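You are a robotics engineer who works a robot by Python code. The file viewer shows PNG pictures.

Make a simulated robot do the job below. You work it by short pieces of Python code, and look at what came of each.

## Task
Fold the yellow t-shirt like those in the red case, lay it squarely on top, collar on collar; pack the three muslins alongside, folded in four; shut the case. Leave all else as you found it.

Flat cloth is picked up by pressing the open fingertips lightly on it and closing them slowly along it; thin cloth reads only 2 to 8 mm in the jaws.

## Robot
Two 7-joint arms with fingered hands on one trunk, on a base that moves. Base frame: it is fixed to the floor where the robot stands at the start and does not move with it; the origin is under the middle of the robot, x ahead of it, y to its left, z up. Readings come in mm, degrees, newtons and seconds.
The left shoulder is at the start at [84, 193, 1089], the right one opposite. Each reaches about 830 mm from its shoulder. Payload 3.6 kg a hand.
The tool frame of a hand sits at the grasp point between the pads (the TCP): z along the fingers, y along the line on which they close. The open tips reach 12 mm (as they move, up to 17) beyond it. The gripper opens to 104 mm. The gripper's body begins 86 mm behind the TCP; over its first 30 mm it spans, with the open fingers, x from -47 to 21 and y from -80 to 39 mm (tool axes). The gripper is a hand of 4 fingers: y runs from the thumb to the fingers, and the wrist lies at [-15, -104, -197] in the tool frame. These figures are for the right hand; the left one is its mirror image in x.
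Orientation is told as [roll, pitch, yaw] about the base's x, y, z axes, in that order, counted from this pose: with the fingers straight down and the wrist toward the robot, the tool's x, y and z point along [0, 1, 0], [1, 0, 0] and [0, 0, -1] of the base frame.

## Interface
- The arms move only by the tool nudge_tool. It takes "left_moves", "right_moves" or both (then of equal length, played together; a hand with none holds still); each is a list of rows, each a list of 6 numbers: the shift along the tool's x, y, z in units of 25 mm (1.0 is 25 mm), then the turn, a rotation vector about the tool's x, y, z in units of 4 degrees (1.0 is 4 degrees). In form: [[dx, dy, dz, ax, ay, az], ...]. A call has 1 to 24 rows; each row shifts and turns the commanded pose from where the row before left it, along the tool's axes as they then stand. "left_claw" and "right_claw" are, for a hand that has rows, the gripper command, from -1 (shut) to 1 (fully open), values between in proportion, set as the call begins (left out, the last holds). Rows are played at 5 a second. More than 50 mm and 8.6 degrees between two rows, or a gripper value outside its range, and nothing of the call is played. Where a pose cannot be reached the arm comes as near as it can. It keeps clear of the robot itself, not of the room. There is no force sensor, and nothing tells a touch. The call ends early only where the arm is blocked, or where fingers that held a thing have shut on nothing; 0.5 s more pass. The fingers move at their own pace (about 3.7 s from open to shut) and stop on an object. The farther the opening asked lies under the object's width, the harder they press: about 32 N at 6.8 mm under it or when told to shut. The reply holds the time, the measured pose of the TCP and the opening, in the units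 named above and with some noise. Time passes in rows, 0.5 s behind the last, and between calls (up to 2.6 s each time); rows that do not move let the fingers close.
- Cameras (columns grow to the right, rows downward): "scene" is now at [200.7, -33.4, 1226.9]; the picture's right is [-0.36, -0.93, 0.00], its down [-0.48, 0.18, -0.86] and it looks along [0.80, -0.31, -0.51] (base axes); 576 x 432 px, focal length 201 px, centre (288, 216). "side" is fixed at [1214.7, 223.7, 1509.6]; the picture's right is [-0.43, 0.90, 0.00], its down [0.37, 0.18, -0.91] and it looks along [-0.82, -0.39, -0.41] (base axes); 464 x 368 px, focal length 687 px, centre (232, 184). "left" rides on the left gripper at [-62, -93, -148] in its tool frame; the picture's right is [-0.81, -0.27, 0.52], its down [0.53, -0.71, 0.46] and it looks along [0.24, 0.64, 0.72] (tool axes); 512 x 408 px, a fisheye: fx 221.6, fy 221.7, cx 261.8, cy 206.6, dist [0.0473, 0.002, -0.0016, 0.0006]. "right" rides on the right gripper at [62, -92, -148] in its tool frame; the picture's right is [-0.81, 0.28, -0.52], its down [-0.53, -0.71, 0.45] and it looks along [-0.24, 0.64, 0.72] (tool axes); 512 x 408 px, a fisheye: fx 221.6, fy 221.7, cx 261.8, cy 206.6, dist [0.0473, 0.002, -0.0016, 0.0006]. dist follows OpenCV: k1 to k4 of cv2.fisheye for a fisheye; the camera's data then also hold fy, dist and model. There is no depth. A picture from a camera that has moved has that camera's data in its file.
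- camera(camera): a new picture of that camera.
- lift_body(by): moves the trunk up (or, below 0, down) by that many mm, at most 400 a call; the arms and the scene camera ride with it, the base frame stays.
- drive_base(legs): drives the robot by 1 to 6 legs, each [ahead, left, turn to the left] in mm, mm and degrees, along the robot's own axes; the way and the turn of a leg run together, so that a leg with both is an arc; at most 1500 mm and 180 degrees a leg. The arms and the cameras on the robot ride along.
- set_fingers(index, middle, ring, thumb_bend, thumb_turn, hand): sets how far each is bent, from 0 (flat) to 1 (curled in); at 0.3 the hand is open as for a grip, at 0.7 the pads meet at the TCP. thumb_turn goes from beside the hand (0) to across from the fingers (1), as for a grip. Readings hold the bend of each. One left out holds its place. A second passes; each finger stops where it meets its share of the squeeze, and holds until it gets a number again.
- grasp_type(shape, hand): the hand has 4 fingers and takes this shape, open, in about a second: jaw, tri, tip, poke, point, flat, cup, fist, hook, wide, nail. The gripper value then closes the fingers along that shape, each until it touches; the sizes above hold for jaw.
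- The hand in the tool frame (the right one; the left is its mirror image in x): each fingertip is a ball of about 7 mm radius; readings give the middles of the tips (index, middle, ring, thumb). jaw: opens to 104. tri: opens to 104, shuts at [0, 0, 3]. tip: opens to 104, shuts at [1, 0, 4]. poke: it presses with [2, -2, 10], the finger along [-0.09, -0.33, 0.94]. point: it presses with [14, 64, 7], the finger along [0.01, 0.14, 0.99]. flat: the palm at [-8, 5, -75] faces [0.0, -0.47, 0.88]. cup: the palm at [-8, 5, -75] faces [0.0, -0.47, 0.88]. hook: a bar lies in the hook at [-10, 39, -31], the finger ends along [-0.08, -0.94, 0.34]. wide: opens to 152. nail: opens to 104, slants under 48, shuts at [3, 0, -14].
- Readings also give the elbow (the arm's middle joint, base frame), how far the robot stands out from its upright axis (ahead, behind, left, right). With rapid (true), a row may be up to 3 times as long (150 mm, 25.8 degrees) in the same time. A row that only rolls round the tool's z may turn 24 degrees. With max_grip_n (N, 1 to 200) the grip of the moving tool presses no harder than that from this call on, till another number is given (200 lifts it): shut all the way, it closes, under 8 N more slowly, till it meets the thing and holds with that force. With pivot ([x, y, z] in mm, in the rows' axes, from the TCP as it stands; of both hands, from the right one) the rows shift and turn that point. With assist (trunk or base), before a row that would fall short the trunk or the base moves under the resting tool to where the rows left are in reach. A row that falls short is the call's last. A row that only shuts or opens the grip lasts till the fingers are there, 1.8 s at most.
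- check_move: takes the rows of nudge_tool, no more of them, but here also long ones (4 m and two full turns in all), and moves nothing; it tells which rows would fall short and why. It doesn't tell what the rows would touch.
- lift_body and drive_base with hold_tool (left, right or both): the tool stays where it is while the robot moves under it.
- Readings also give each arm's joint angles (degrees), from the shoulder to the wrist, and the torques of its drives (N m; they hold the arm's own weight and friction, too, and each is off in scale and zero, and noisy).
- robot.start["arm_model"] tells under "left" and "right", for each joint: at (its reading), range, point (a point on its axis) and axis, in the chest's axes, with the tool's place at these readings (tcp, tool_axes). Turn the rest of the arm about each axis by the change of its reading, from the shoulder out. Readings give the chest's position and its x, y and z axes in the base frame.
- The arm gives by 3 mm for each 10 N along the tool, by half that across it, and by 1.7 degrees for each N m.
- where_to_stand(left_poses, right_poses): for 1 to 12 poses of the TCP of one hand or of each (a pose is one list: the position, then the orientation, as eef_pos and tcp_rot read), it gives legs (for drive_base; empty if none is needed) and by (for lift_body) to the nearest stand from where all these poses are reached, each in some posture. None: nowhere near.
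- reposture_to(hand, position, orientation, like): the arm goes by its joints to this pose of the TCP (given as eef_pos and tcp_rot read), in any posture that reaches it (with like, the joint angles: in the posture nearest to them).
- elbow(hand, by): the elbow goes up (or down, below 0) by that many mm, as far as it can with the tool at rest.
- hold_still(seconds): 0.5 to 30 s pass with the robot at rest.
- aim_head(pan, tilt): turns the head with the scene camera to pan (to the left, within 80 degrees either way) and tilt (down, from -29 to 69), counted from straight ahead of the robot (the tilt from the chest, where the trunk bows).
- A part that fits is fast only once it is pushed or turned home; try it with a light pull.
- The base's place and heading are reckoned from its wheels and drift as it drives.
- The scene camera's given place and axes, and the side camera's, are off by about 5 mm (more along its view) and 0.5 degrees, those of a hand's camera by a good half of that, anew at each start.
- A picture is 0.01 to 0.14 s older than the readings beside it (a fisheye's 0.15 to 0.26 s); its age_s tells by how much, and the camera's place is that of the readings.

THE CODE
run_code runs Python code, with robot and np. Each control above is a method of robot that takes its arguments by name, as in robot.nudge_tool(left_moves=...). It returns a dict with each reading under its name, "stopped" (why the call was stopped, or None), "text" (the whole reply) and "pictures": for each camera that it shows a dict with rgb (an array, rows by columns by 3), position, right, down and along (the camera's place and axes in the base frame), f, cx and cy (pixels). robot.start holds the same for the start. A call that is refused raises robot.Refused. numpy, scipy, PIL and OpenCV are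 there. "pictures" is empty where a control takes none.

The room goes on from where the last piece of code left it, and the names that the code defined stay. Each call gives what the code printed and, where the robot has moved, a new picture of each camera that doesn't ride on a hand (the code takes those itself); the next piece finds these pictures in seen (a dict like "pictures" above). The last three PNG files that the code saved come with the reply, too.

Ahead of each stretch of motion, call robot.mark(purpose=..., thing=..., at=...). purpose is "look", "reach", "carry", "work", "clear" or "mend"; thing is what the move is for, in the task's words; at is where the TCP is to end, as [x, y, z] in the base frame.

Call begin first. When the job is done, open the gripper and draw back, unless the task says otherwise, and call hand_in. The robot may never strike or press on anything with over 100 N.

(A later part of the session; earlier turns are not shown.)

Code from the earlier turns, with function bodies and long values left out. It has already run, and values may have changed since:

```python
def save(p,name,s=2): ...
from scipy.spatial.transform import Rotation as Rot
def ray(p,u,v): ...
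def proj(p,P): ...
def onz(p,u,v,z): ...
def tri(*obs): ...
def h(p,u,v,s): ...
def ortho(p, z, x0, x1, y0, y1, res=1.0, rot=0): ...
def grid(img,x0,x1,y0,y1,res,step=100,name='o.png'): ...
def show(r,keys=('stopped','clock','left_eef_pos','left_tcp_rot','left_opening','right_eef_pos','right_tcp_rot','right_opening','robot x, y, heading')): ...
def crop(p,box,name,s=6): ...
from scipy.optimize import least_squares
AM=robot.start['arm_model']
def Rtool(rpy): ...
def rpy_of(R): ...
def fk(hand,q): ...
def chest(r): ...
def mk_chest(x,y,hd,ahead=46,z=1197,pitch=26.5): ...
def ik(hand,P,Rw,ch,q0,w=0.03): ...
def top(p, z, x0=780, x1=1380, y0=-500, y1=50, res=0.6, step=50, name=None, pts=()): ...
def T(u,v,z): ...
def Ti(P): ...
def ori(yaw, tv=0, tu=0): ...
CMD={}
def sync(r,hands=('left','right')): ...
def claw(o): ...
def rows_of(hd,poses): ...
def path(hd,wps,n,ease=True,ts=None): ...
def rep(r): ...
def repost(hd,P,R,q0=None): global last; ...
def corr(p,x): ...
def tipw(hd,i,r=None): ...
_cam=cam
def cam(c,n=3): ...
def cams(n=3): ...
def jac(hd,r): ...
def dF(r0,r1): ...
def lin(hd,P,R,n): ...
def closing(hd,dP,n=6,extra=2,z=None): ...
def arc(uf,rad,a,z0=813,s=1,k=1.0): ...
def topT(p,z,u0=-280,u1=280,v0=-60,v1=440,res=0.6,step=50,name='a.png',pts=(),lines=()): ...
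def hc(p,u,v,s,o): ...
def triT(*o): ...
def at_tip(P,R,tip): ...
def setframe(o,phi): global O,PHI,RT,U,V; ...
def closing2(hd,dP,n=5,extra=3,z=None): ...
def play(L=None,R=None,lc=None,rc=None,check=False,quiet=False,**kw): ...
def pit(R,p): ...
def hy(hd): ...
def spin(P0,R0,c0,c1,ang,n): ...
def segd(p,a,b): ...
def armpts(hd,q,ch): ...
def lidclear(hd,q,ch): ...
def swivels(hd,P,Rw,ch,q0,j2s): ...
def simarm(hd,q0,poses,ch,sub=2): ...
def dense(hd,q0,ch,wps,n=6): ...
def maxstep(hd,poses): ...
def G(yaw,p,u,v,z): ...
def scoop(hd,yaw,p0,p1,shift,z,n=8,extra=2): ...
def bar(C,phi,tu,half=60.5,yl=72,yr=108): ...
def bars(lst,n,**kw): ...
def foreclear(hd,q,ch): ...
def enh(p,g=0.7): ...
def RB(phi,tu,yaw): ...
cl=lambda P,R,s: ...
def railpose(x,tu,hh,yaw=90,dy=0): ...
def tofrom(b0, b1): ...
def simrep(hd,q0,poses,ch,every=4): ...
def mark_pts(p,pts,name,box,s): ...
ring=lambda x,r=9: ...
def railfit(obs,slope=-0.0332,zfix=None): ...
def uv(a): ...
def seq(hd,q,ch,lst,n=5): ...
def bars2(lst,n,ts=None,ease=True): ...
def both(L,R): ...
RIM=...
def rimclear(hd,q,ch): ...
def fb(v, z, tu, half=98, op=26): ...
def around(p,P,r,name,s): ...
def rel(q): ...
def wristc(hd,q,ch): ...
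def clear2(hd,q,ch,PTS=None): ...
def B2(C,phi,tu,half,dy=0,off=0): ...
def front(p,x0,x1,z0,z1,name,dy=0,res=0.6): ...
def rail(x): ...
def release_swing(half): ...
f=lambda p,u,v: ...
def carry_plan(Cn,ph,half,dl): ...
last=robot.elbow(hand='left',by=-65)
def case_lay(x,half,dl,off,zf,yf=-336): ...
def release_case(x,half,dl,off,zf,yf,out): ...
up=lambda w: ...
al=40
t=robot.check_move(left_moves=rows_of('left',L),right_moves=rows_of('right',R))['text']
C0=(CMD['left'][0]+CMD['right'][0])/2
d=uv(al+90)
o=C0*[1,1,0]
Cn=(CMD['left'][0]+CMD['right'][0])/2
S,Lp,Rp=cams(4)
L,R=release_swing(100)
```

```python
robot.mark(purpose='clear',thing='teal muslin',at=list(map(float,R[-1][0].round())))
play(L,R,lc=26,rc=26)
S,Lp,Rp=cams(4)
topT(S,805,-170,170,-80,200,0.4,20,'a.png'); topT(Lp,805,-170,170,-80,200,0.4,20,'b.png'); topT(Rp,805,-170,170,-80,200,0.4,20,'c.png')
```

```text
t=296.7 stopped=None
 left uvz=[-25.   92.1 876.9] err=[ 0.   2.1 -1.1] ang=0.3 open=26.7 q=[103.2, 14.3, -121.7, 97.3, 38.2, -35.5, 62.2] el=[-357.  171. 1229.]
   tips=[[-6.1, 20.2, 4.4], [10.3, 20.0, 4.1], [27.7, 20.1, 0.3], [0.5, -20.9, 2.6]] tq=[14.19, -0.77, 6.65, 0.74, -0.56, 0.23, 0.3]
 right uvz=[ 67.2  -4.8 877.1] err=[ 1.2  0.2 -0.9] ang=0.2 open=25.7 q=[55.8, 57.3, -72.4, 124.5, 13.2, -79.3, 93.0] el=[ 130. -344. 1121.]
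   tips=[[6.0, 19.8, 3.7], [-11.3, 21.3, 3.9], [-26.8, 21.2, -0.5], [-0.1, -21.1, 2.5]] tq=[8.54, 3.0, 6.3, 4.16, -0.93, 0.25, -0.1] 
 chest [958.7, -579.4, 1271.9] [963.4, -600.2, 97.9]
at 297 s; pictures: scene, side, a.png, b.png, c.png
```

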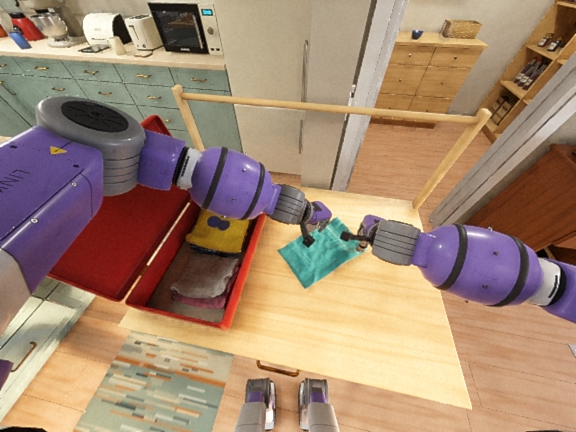

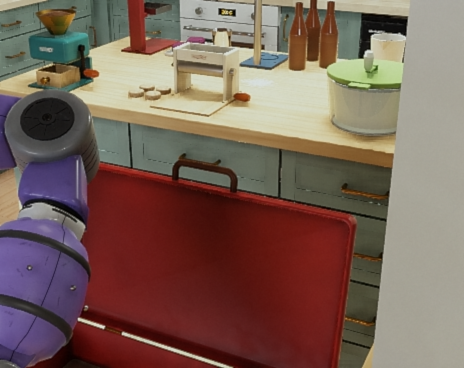

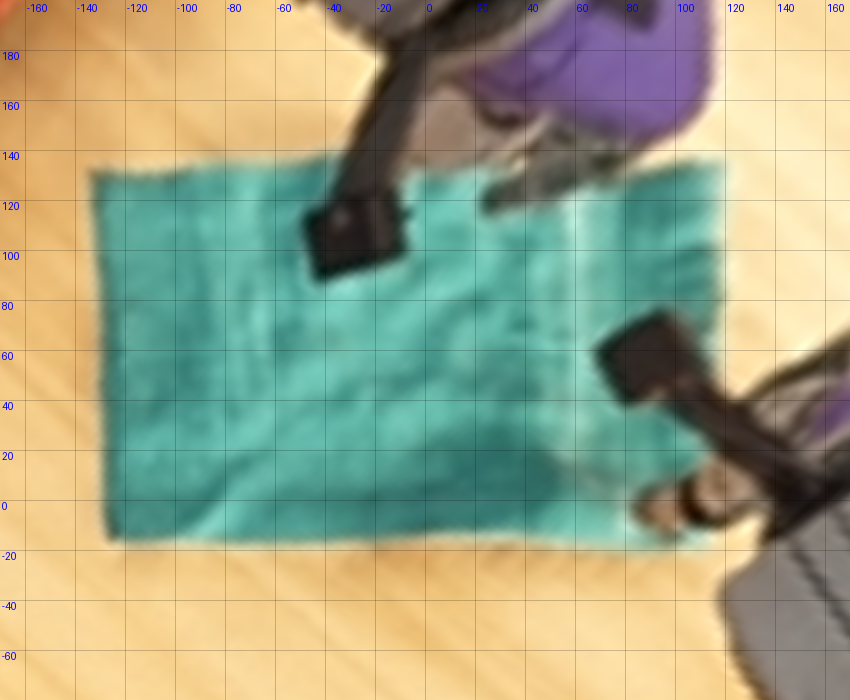

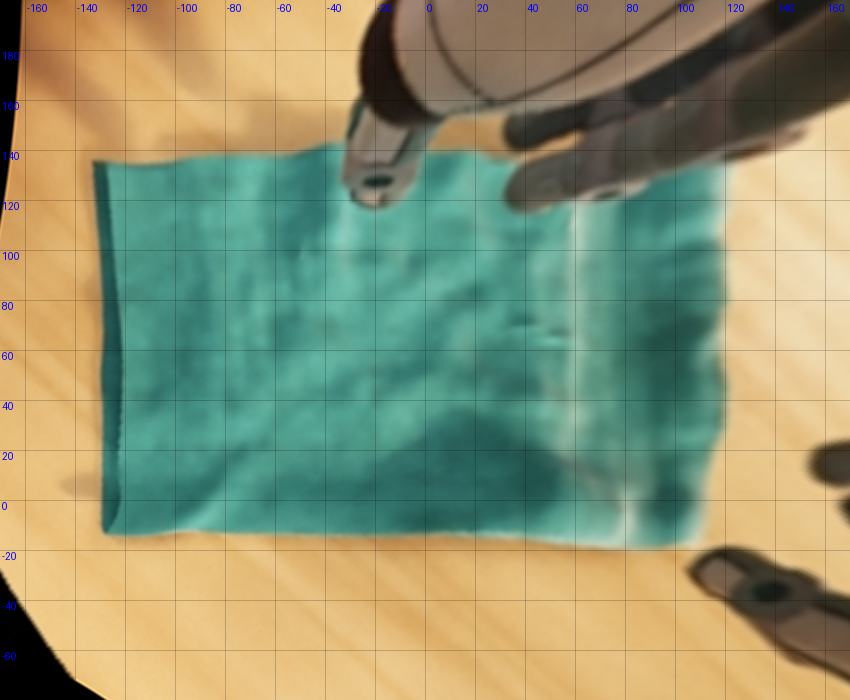

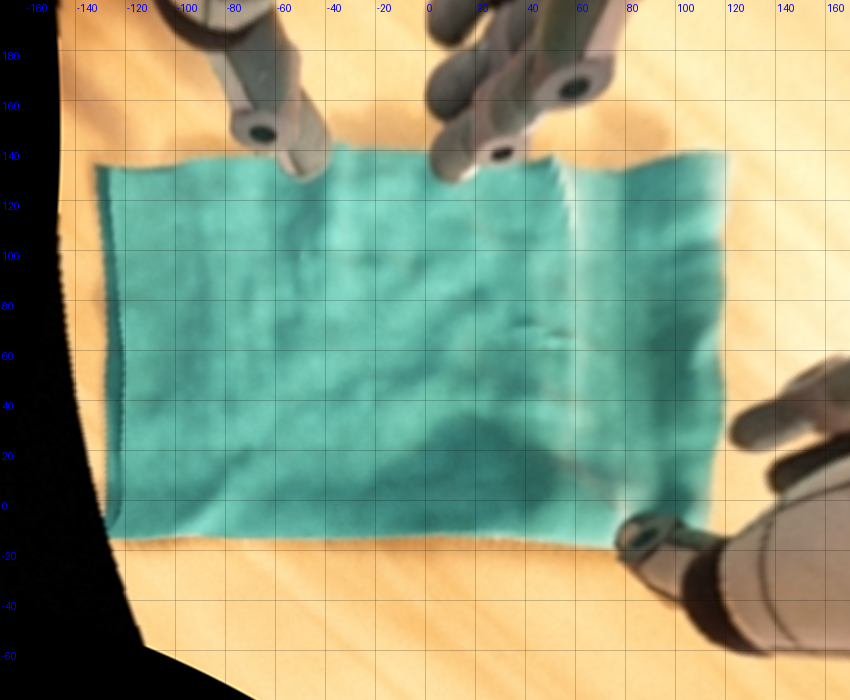

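```python
gL=(T(1,109,811),ori(-19.5)); gR=(T(-3,4,811),ori(18.5+3))
ph=al-90-2; gL=(T(1,109,811),ori(-2-21)); gR=(T(-3,4,811),ori(-2+21))
L=path('left',[(T(-3,109,848),ori(-18,0,1)),(gL[0]+[0,0,12],gL[1]),gL],10)
R=path('right',[(T(10,2,848),ori(23,0,1)),(gR[0]+[0,0,12],gR[1]),gR],10)
ch=chest(last); sv=dict(CMD); CMD['left']=gL;CMD['right']=gR; Cn=(gL[0]+gR[0])/2
pl=carry_plan(Cn,ph,52.5,21)[:3]+[([890,-148,1003],-10,23,54,20,2),([780,-155,1003],-4,23,55,19,7),([700,-162,992],-3,20,55,19,11),([684,-168,980],-3,20,55,19,12)]
Lc,Rc=bars2(pl,24); CMD['left']=Lc[-1];CMD['right']=Rc[-1]; Ld,Rd=bars2(case_lay(683,55,19,12,840),17); CMD.update(sv)
q=np.array(last['left_joint angles'])
# walk down the elbow circle
def swivel_z(hd,P,Rw,ch,q0,zs):
    cp,cR=ch; Pt=cR.T@(np.array(P)-cp); Rt=cR.T@Rw; rg=np.array(AM[hd]['range']); q=np.array(q0,float); out=[]
    for z in zs:
        def f(x):
            p,R_,pts=fk(hd,x); return np.r_[p-Pt,np.degrees(Rot.from_matrix(R_@Rt.T).as_rotvec())*3,((cR@pts[3]+cp)[2]-z)*.1,0.01*(x-q)]
        q=least_squares(f,np.clip(q,rg[:,0]+1,rg[:,1]-1),bounds=(rg[:,0],rg[:,1]),max_nfev=50).x; out.append(q.copy())
    return out
for qq in swivel_z('left',*CMD['left'],ch,q,[1190,1150,1110,1070,1040,1020,1005,995]):
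    sm=simarm('left',qq,L+Lc+Ld,ch)
    print(armpts('left',qq,ch)[1].round(),qq.round(),clear2('left',qq,ch)[:2],'path lid',np.min([clear2('left',x,ch) for x,e in sm[::2]],0),'rim',np.min([clear2('left',x,ch,RIM) for x,e in sm[::2]],0),'e',round(max(e for x,e in sm),1),'j2min',round(min(x[1] for x,e in sm)),'j6min',round(min(x[5] for x,e in sm)))
```

```text
[ 652. -305. 1190.] [  95.   18. -110.   98.   40.  -42.   50.] [174, 174] path lid [72 66 79] rim [300 155  48] e 0.2 j2min 9 j6min -49
[ 644. -323. 1150.] [ 86.  21. -99.  98.  39. -48.  40.] [155, 155] path lid [61 61 79] rim [280 155  48] e 0.2 j2min 11 j6min -50
[ 645. -344. 1110.] [ 76.  21. -87.  98.  38. -54.  30.] [154, 154] path lid [54 54 79] rim [249 155  48] e 0.1 j2min 11 j6min -53
[ 656. -369. 1070.] [ 66.  19. -74.  98.  35. -61.  20.] [157, 157] path lid [69 63 79] rim [204 155  48] e 0.2 j2min 10 j6min -59
[ 674. -391. 1040.] [ 57.  16. -63.  98.  31. -65.  12.] [166, 166] path lid [87 65 79] rim [170 155  48] e 0.2 j2min 8 j6min -64
[ 692. -408. 1020.] [ 52.  13. -56.  98.  28. -69.   5.] [177, 177] path lid [108  75  79] rim [148 148  48] e 0.2 j2min 6 j6min -68
[ 712. -423. 1005.] [ 47.  10. -49.  98.  25. -72.  -1.] [194, 194] path lid [131  81  79] rim [132 132  48] e 0.2 j2min 4 j6min -71
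[ 729. -434.  995.] [ 43.   6. -45.  98.  22. -74.  -6.] [211, 211] path lid [153  89  79] rim [124 124  48] e 0.2 j2min 2 j6min -73
at 297 s; pictures: none, as the robot has not moved
```

```python
robot.mark(purpose='reach',thing='teal muslin',at=list(map(float,gR[0].round())))
last=robot.elbow(hand='left',by=-230); print(last['left_elbow'],last['left_joint angles'],last['text'][:80])
both(L,R)
play(L,R,lc=42,rc=42)
Lp=cam('left',3); topT(Lp,804,-150,140,-50,160,0.3,20,'a.png')
robot.mark(purpose='work',thing='teal muslin',at=list(map(float,(gR[0]+[0,0,130]).round())))
play([CMD['left']]*9,[CMD['right']]*9,lc=0,rc=0,max_grip_n=14)
S,Lp,Rp=cams(3); topT(Lp,804,-150,140,-50,160,0.3,20,'b.png'); topT(Rp,804,-150,140,-50,160,0.3,20,'c.png')
```

```text
[716.0, -425.0, 1003.0] [46.1, 8.8, -48.2, 97.3, 24.7, -71.9, -2.3] clock: 298.8
left_eef_pos: [975.2, -139.4, 876.8]
left_tcp_rot: [5.0, -0.3, 44.9
steps [15.1  3.8] [14.7  2.8] cam 51.0
left maxerr 0.0 fore 196 lid 196 q [ 57.   4. -50.  63.  57. -62. -47.] el [ 738. -376. 1037.] j4min 63
right maxerr 0.1 fore 493 lid 492 q [  50.   36.  -76.  113.    6. -100.  109.] el [1286. -359. 1046.] j4min 113
t=301.2 stopped=None
 left uvz=[  1.6 110.5 812.5] err=[0.6 1.5 1.5] ang=0.2 open=42.2 q=[56.7, 3.3, -49.3, 62.7, 57.1, -62.1, -47.6] el=[-358.   62. 1038.]
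   tips=[[-6.0, 28.2, 4.6], [10.3, 28.8, 4.0], [28.4, 29.3, 0.1], [0.1, -29.6, 2.8]] tq=[11.2, -3.31, 2.03, 3.77, -0.16, 0.29, 0.27]
 right uvz=[ -2.    4.9 813.4] err=[1.  0.9 2.4] ang=0.2 open=40.3 q=[51.3, 36.7, -76.2, 112.7, 7.0, -99.4, 109.3] el=[  75. -275. 1050.]
   tips=[[6.1, 26.9, 4.0], [-11.6, 27.8, 3.3], [-27.5, 28.8, -0.2], [-1.5, -29.2, 3.4]] tq=[6.44, 1.52, 3.84, 3.5, 0.09, 0.14, -0.13] 
 chest [958.7, -580.9, 1272.9] [963.4, -600.2, 97.9]
t=305.3 stopped=None
 left uvz=[  2.7 108.9 813.7] err=[ 1.7 -0.1  2.7] ang=0.3 open=0.0 q=[56.6, 3.3, -49.3, 63.0, 57.1, -62.1, -47.5] el=[-358.   62. 1038.]
   tips=[[-1.7, 2.8, 3.6], [11.8, 0.0, 4.6], [28.3, 0.2, 0.4], [1.2, -10.7, 4.2]] tq=[11.52, -0.93, 2.54, 2.98, -0.8, 0.32, 0.12]
 right uvz=[ -1.6   5.8 813.8] err=[1.4 1.8 2.8] ang=0.3 open=0.0 q=[51.4, 36.6, -76.2, 112.7, 6.9, -99.4, 109.3] el=[  75. -275. 1050.]
   tips=[[3.9, 3.0, 4.3], [-11.4, 4.5, 4.3], [-26.8, 0.1, 0.3], [-1.2, -8.8, 2.7]] tq=[6.05, 1.41, 2.96, 3.29, 0.51, -0.23, -0.22] 
 chest [958.9, -580.8, 1272.7] [963.4, -600.2, 97.9]
at 305 s; pictures: scene, side, a.png, b.png, c.png
```

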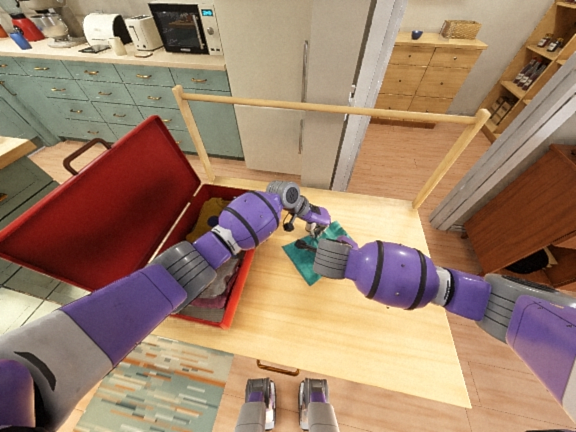

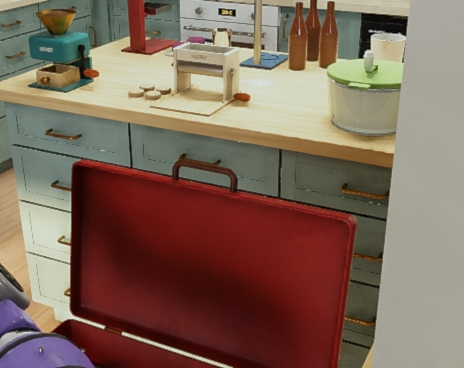

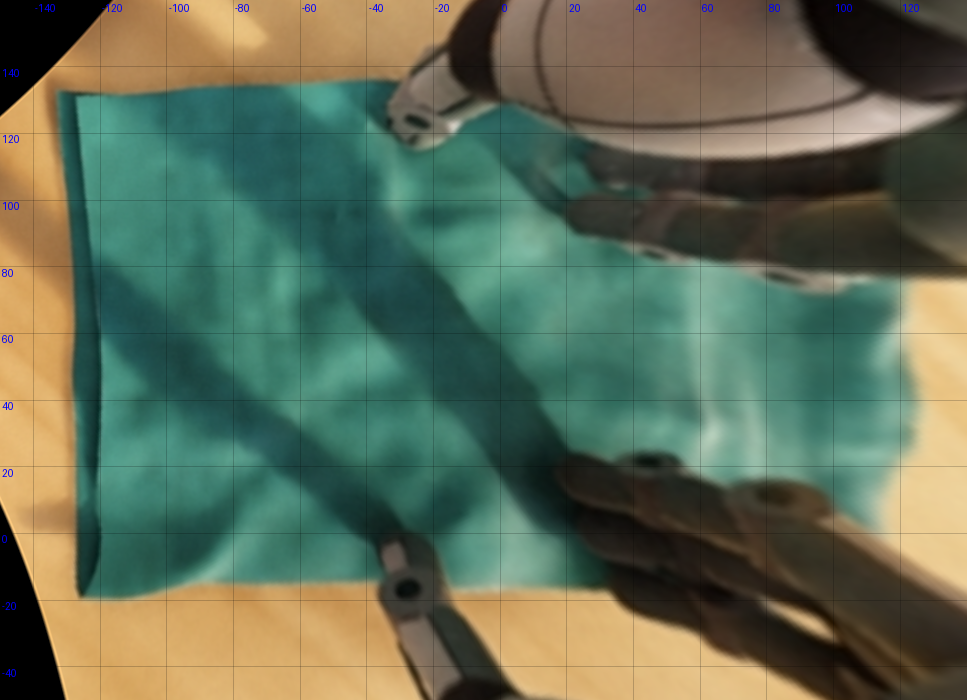

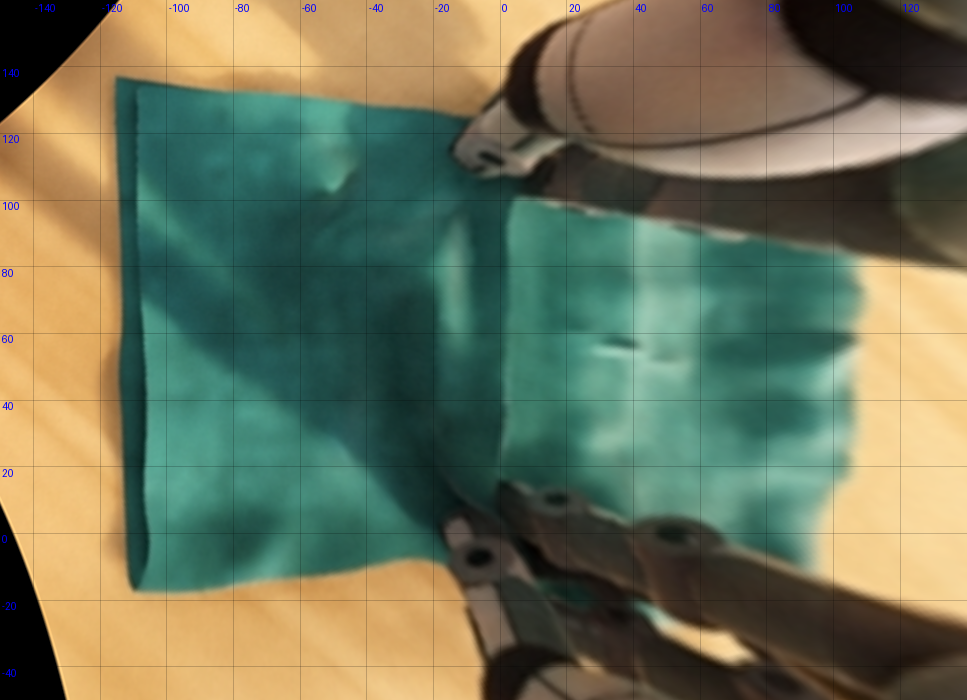

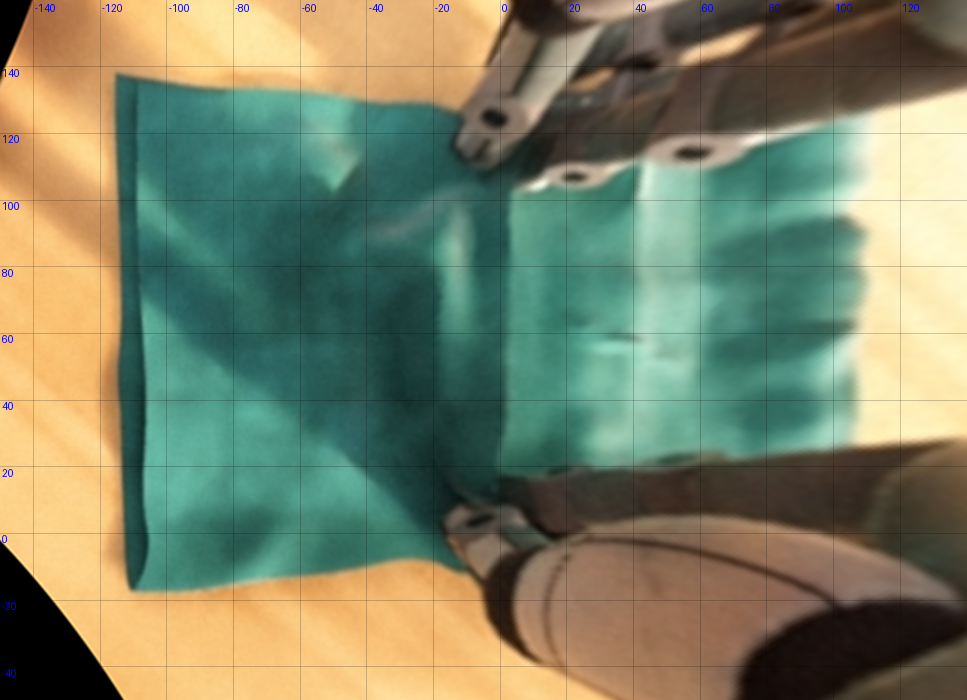

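```python
L,R=bars2(pl,24); both(L,R); ch=chest(last)
sm=simarm('left',last['left_joint angles'],L,ch); c=np.min([clear2('left',q,ch) for q,e in sm],0); print(c)
t=robot.check_move(left_moves=rows_of('left',L),right_moves=rows_of('right',R))['text']; print(t[:100])
if c[1]>76 and t.startswith('every'):
    robot.mark(purpose='carry',thing='teal muslin',at=[739,-171,980])
    setframe((0,0),0); play(L,R)
    S,Lp,Rp=cams(6); save(enh(Lp),'l.png',2); save(enh(Rp),'r.png',2); top(enh(Rp,.55),825,560,800,-340,-190,0.25,step=20,name='a.png')
```

```text
steps [30.   6.8] [25.   6.8] cam 54.0
left maxerr 0.1 fore 84 lid 84 q [ 15.  45.   1. 122.  42. -54.   5.] el [ 544. -599. 1046.] j4min 65
right maxerr 0.2 fore 306 lid 219 q [ 79.   1. -88. 100.   7. -91.  70.] el [1082. -266. 1119.] j4min 100
[137  84 102]
every row is in reach
left fingertips at the last pose, as now bent (base frame): [[631.0, -160.0, 9
t=310.6 stopped=None
 left uvz=[ 628.3 -164.   979.9] err=[-0.8  1.1 -0.1] ang=0.4 open=0.0 q=[15.2, 43.0, 2.3, 122.3, 41.9, -55.9, 3.2] el=[ 551. -597. 1038.]
   tips=[[-1.7, 2.8, 3.6], [10.8, 0.4, 4.1], [28.3, 0.2, 0.4], [-0.5, -10.5, 4.6]] tq=[6.2, 9.01, 6.07, 3.55, -0.96, 0.85, 0.15]
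 right uvz=[ 737.9 -169.3  980.6] err=[-1.   1.6  0.6] ang=0.3 open=0.0 q=[78.9, 0.3, -87.9, 100.0, 7.3, -90.9, 70.0] el=[1081. -265. 1119.]
   tips=[[4.1, 4.9, 5.3], [-10.7, 2.5, 4.5], [-26.8, 0.1, 0.3], [-0.3, -7.5, 3.4]] tq=[11.58, -2.49, 6.64, 3.17, -1.01, -0.28, -0.17] 
 chest [958.8, -579.4, 1271.7] [963.4, -600.2, 97.9]
at 311 s; pictures: scene, side, l.png, r.png, a.png
```

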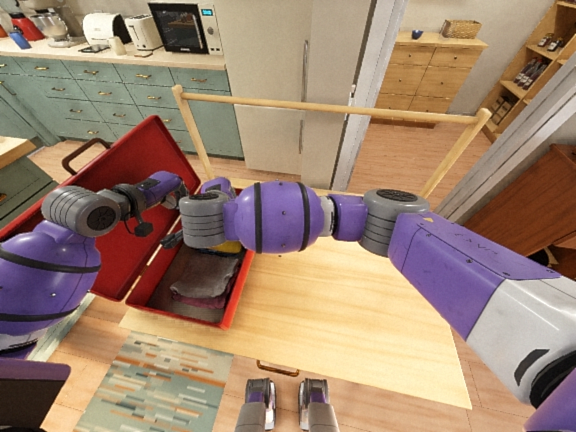

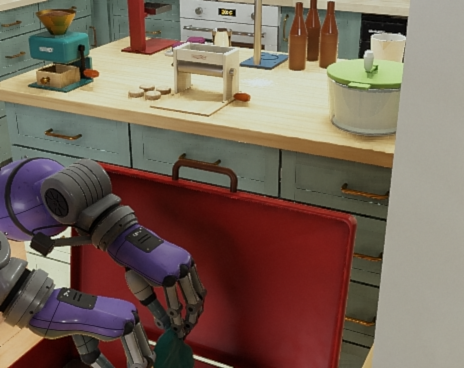

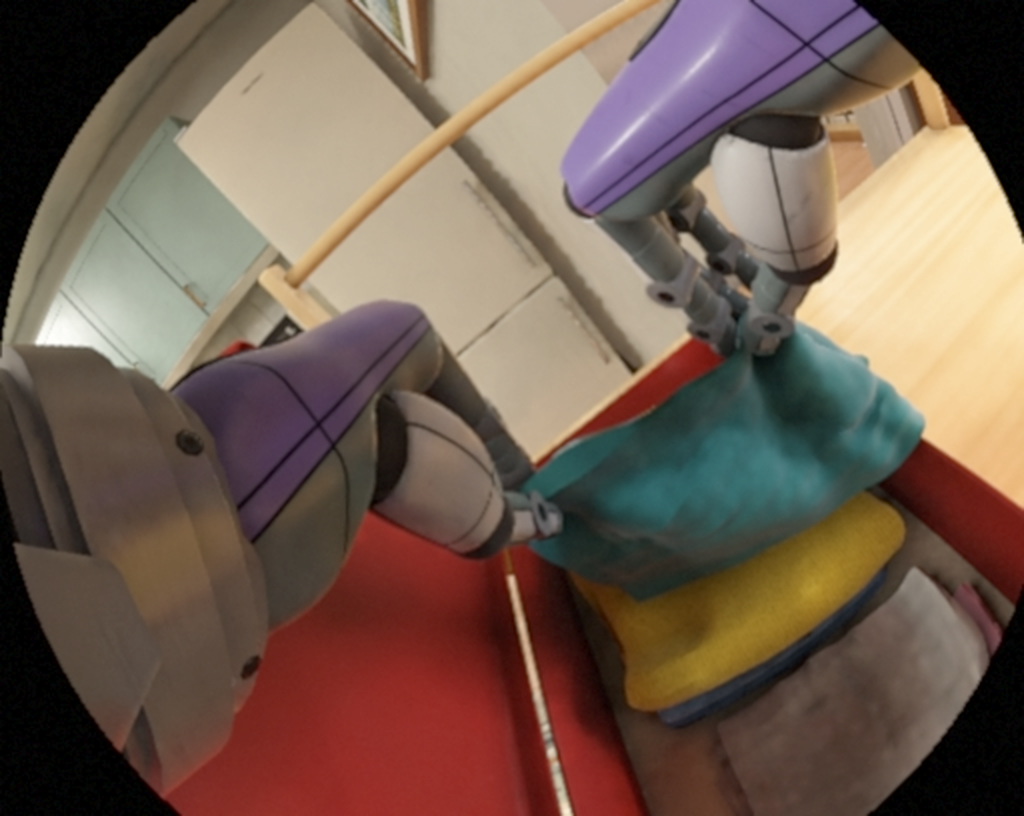

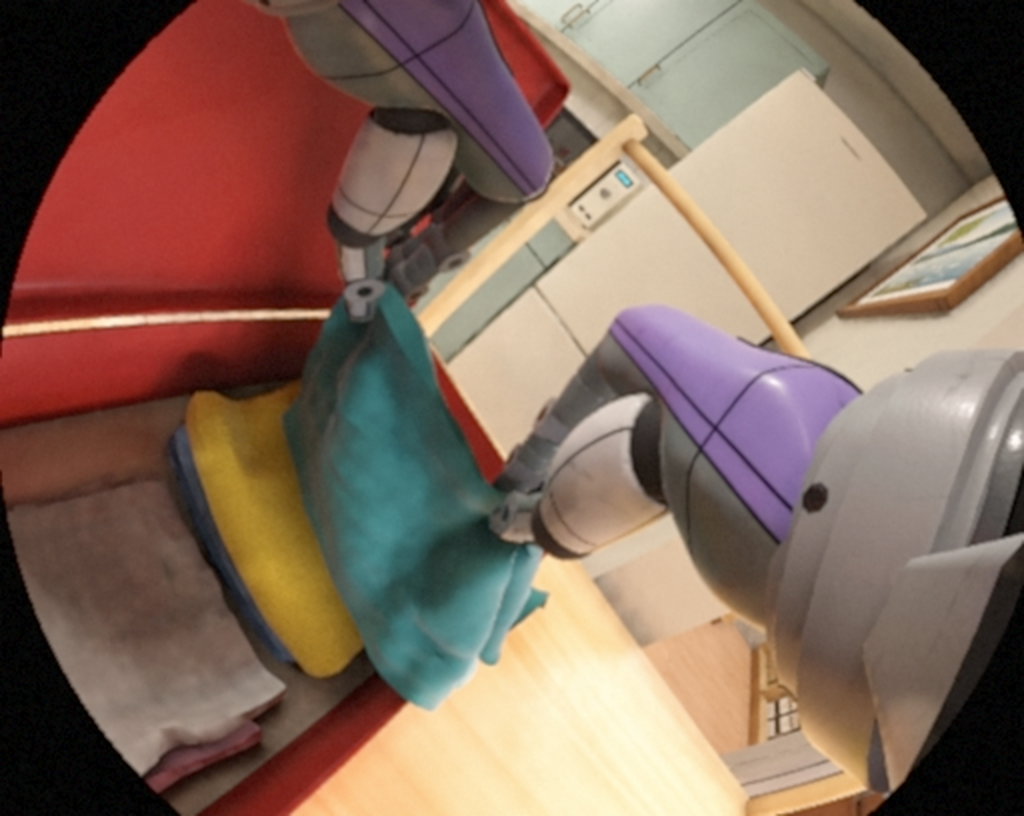

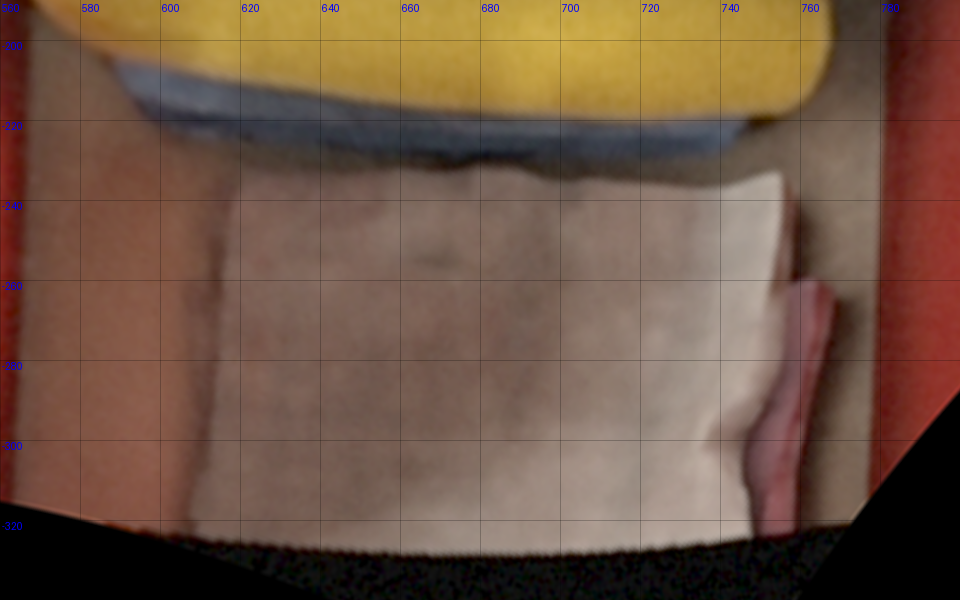

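```python
print('near R',tri(h(Lp,924,425,2),h(Rp,430,711,2)),'near L',tri(h(Lp,637,600,2),h(Rp,283,418,2)))
print('far R',tri(h(Lp,866,357,2),h(Rp,545,605,2)),tri(h(Lp,880,377,2),h(Rp,495,663,2)))
crop(enh(Lp),(250,140,480,320),'a.png',5); crop(enh(Rp),(120,130,300,370),'b.png',5); sd=_cam('side'); crop(enh(sd),(80,280,240,368),'c.png',6)
```

```text
near R (array([ 810. , -194.2,  864.2]), [2.2, 2.2]) near L (array([ 622.3, -159.8,  866.5]), [1.5, 1.4])
far R (array([ 760.6, -215.7,  982.7]), [20.6, 20.4]) (array([ 802.7, -172.4,  902.7]), [6.4, 6.3])
at 311 s; pictures: a.png, b.png, c.png
```

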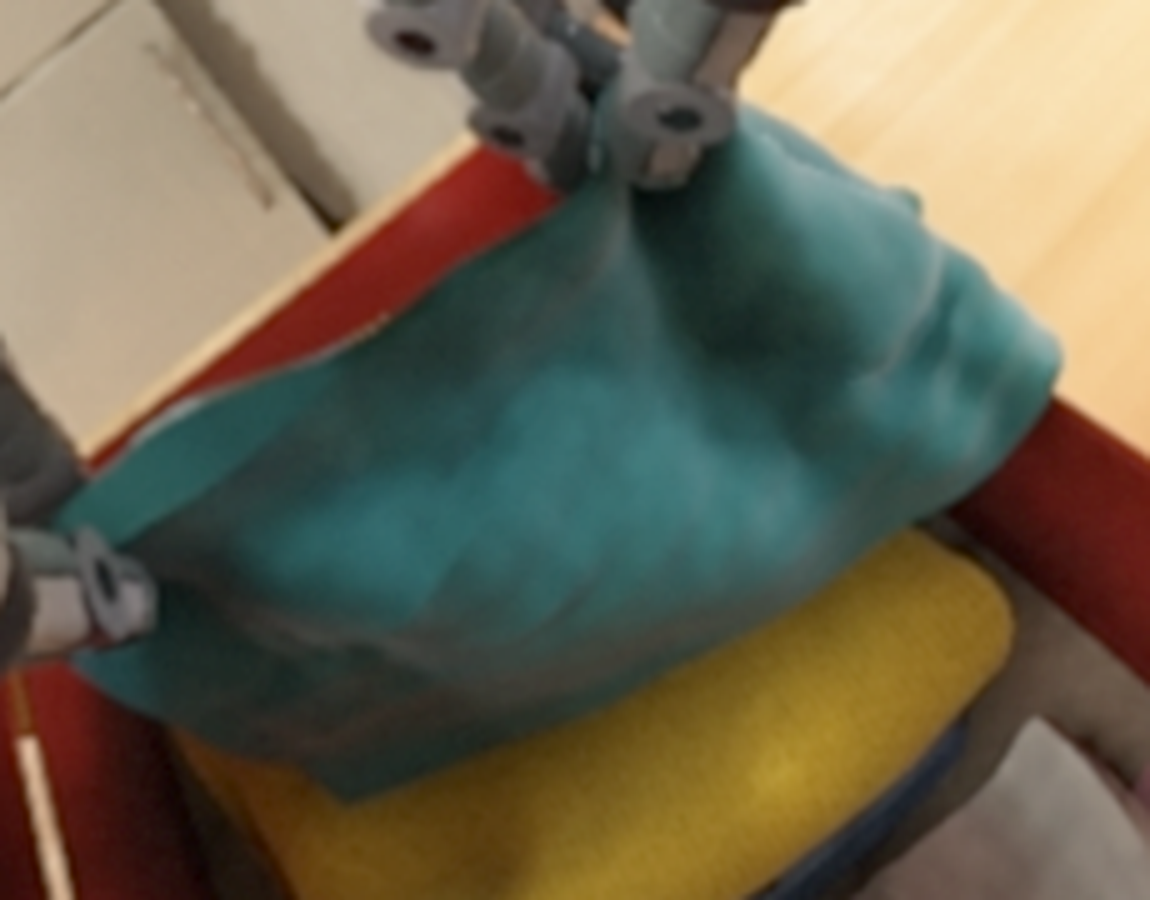

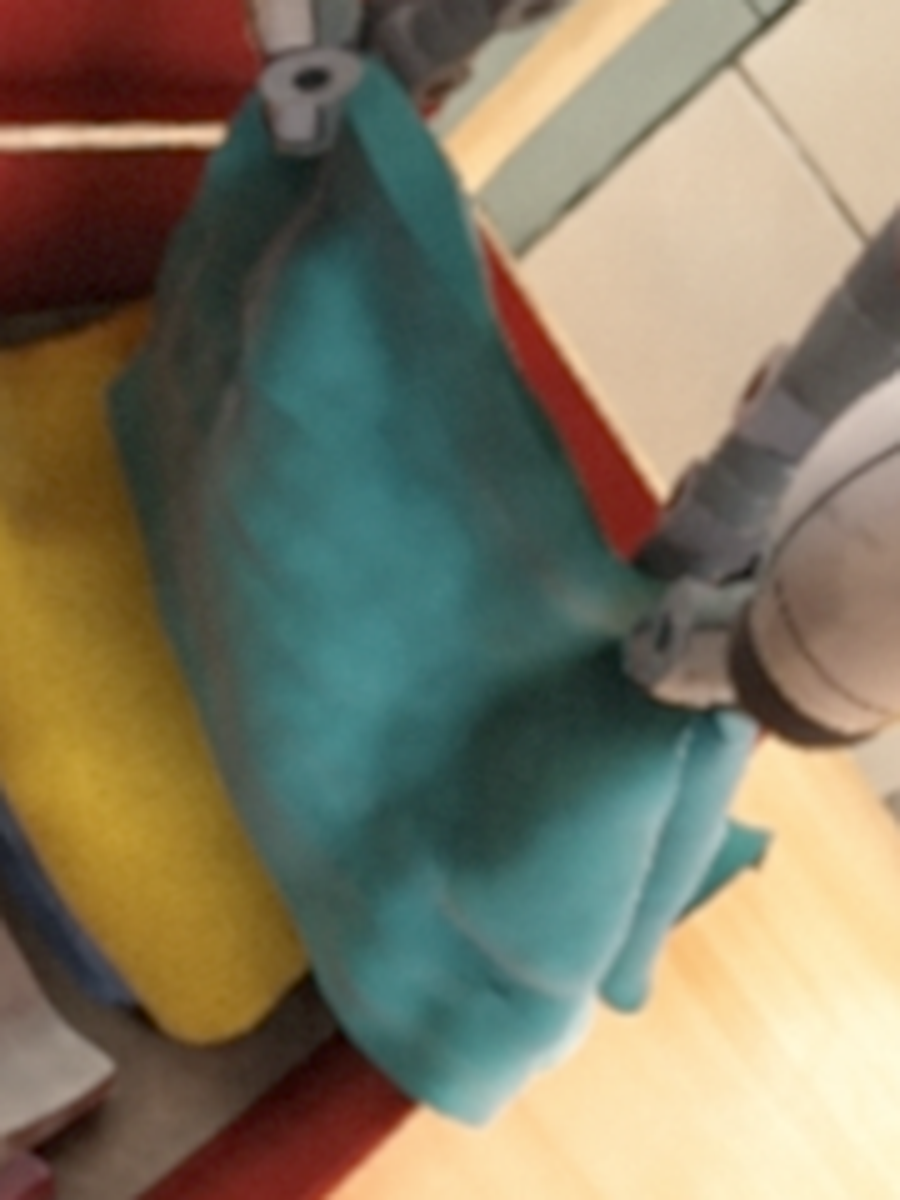

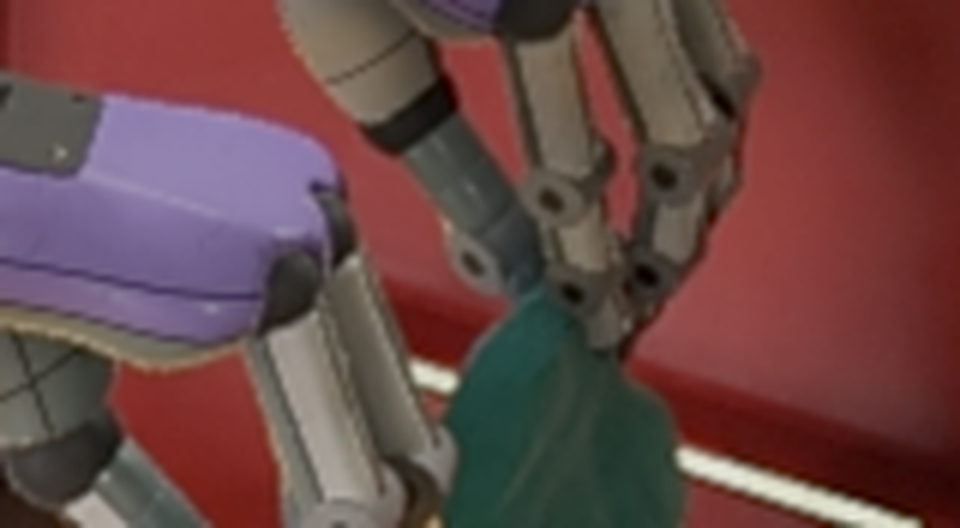

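```python
L,R=bars2([([682,-167,1005],-3,20,55,19,12),([678,-165,1022],-3,20,55,19,12)],5); both(L,R)
sm=simarm('left',last['left_joint angles'],L,ch); print(np.min([clear2('left',q,ch) for q,e in sm],0))
robot.mark(purpose='mend',thing='teal muslin',at=[733,-168,1022])
play(L,R,quiet=True)
S,Lp,Rp=cams(4)
crop(enh(Lp),(250,140,480,340),'a.png',5); crop(enh(Rp),(100,130,300,370),'b.png',5)
```

```text
steps [10.6  0. ] [10.6  0. ] cam 56.0
left maxerr 0.2 fore 82 lid 82 q [ 20.  46.   4. 124.  46. -61.   6.] el [ 536. -582. 1053.] j4min 123
right maxerr 0.2 fore 305 lid 221 q [ 82.  -1. -84. 102.  11. -94.  68.] el [1073. -257. 1137.] j4min 101
[182  82 103]
at 313 s; pictures: scene, side, a.png, b.png
```

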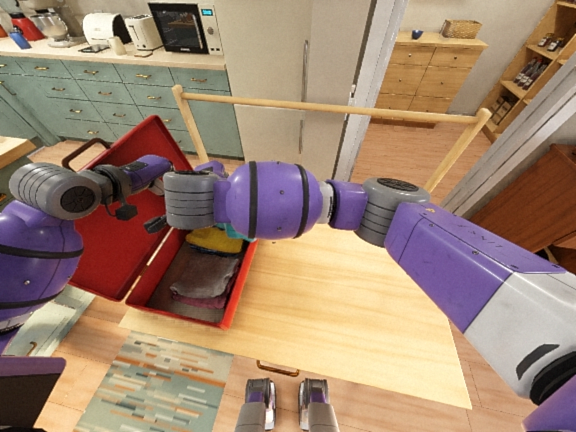

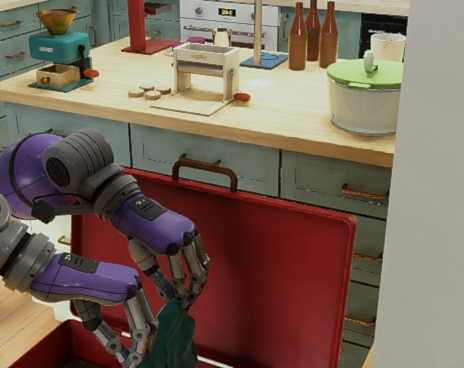

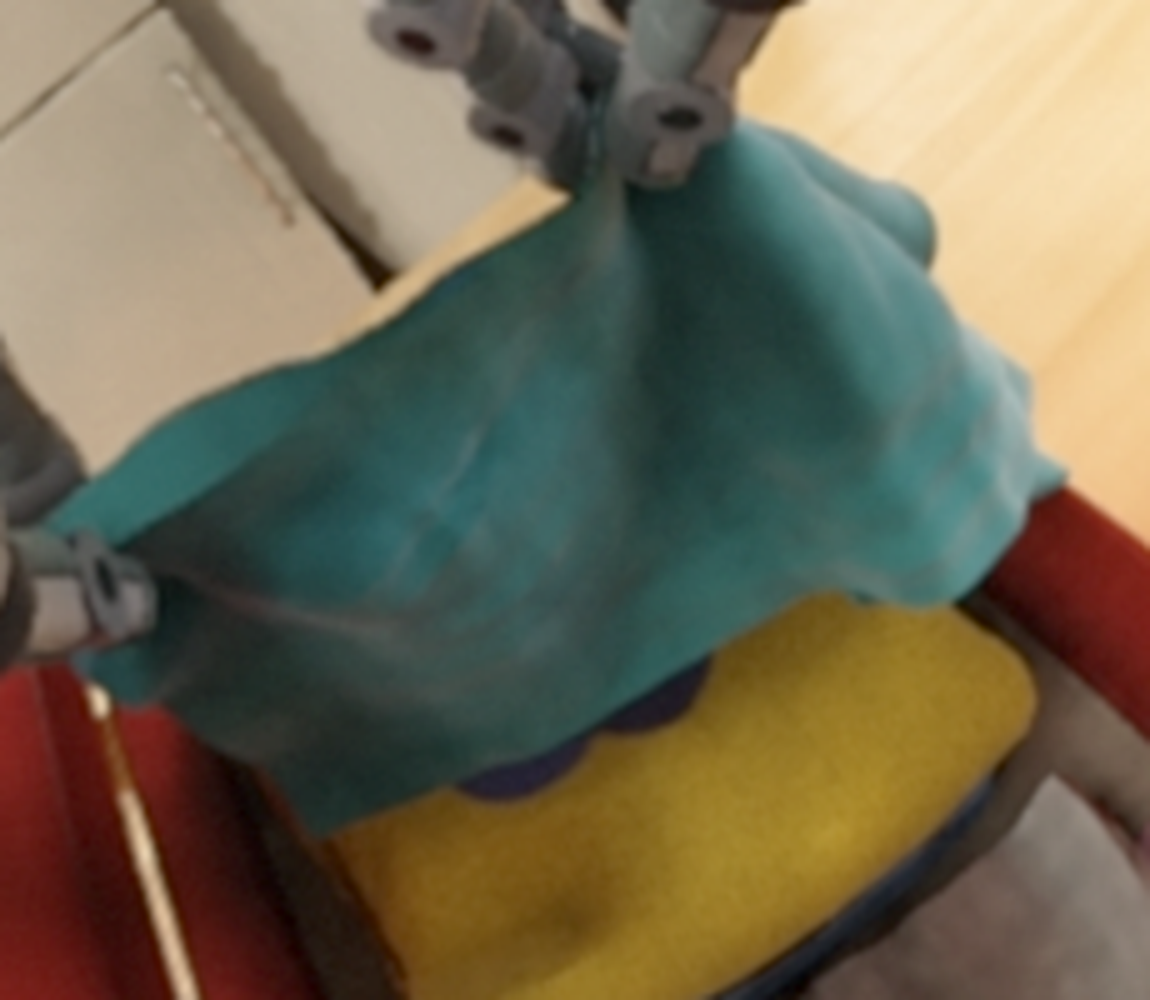

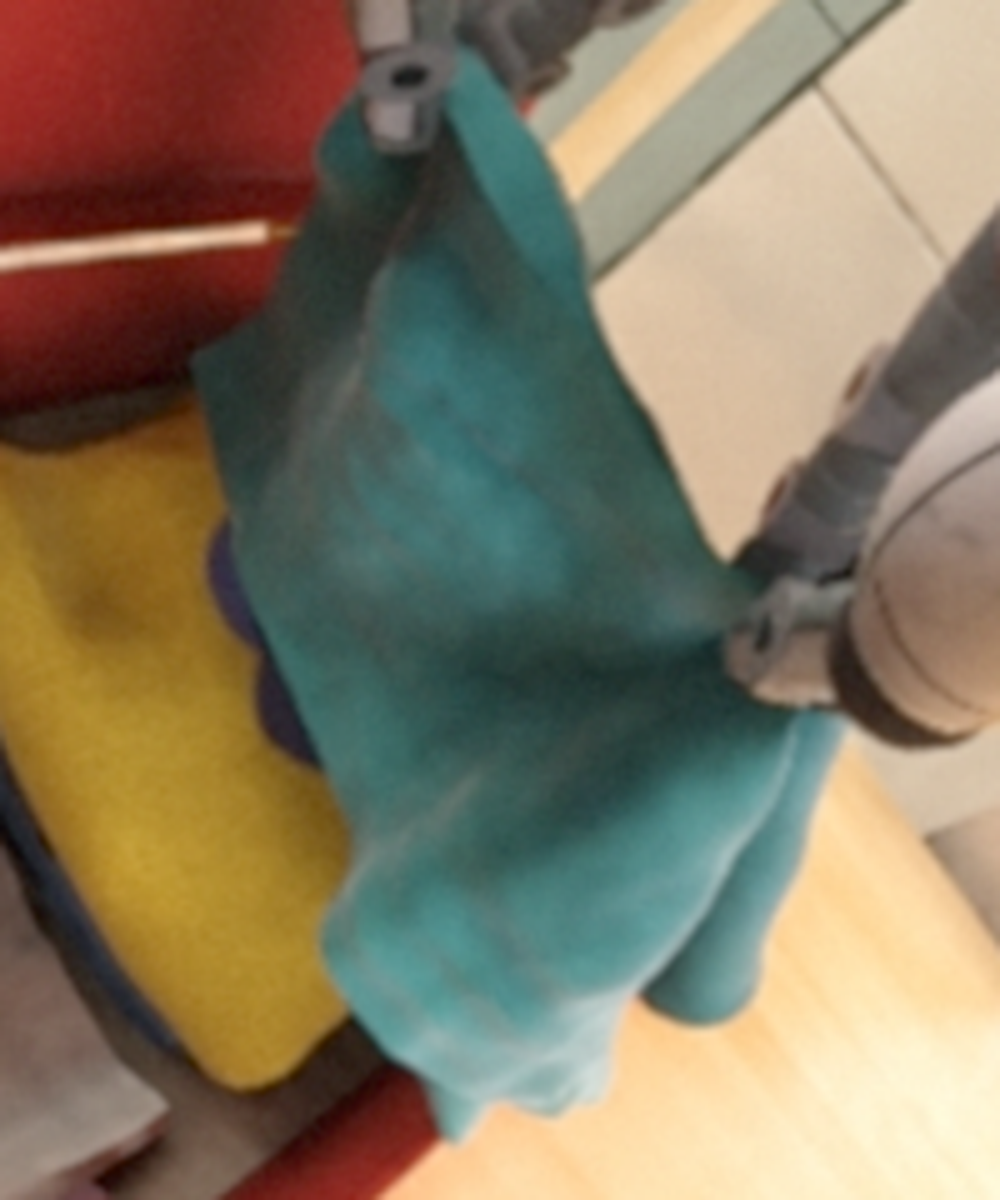

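```python
oL=(250,140);oR=(100,130)
for n,a,b in(('corner R',(1067,472),(455,1140)),('corner L',(320,838),(190,357)),('bulge',(925,603),(322,935)),('far bulge',(930,225),(720,1020)),('mid R',(1025,375),(555,1113))):
    print(n,tri(hc(Lp,*a,5,oL),hc(Rp,*b,5,oR)))
crop(enh(S),(170,170,300,300),'a.png',8); sd=_cam('side',4); crop(enh(sd,.5),(110,268,230,368),'c.png',8); print(last['left_fingertips'],last['right_fingertips'],last['left_opening'],last['right_opening'])
```

```text
corner R (array([ 796.9, -198.9,  875.6]), [0.1, 0.1])
corner L (array([ 609.6, -164.7,  916. ]), [0.3, 0.3])
bulge (array([ 736.9, -211.6,  912.1]), [0.1, 0.1])
far bulge (array([ 810.2, -150.3,  921.4]), [1.2, 1.2])
mid R (array([ 807.7, -178. ,  885.2]), [0.1, 0.1])
[[-1.7, 2.8, 3.6], [10.8, 0.4, 4.1], [28.3, 0.2, 0.4], [-0.5, -10.5, 4.6]] [[4.1, 4.9, 5.3], [-10.7, 2.5, 4.5], [-26.8, 0.1, 0.3], [-0.3, -7.5, 3.4]] 0.0 0.0
at 313 s; pictures: a.png, c.png
```

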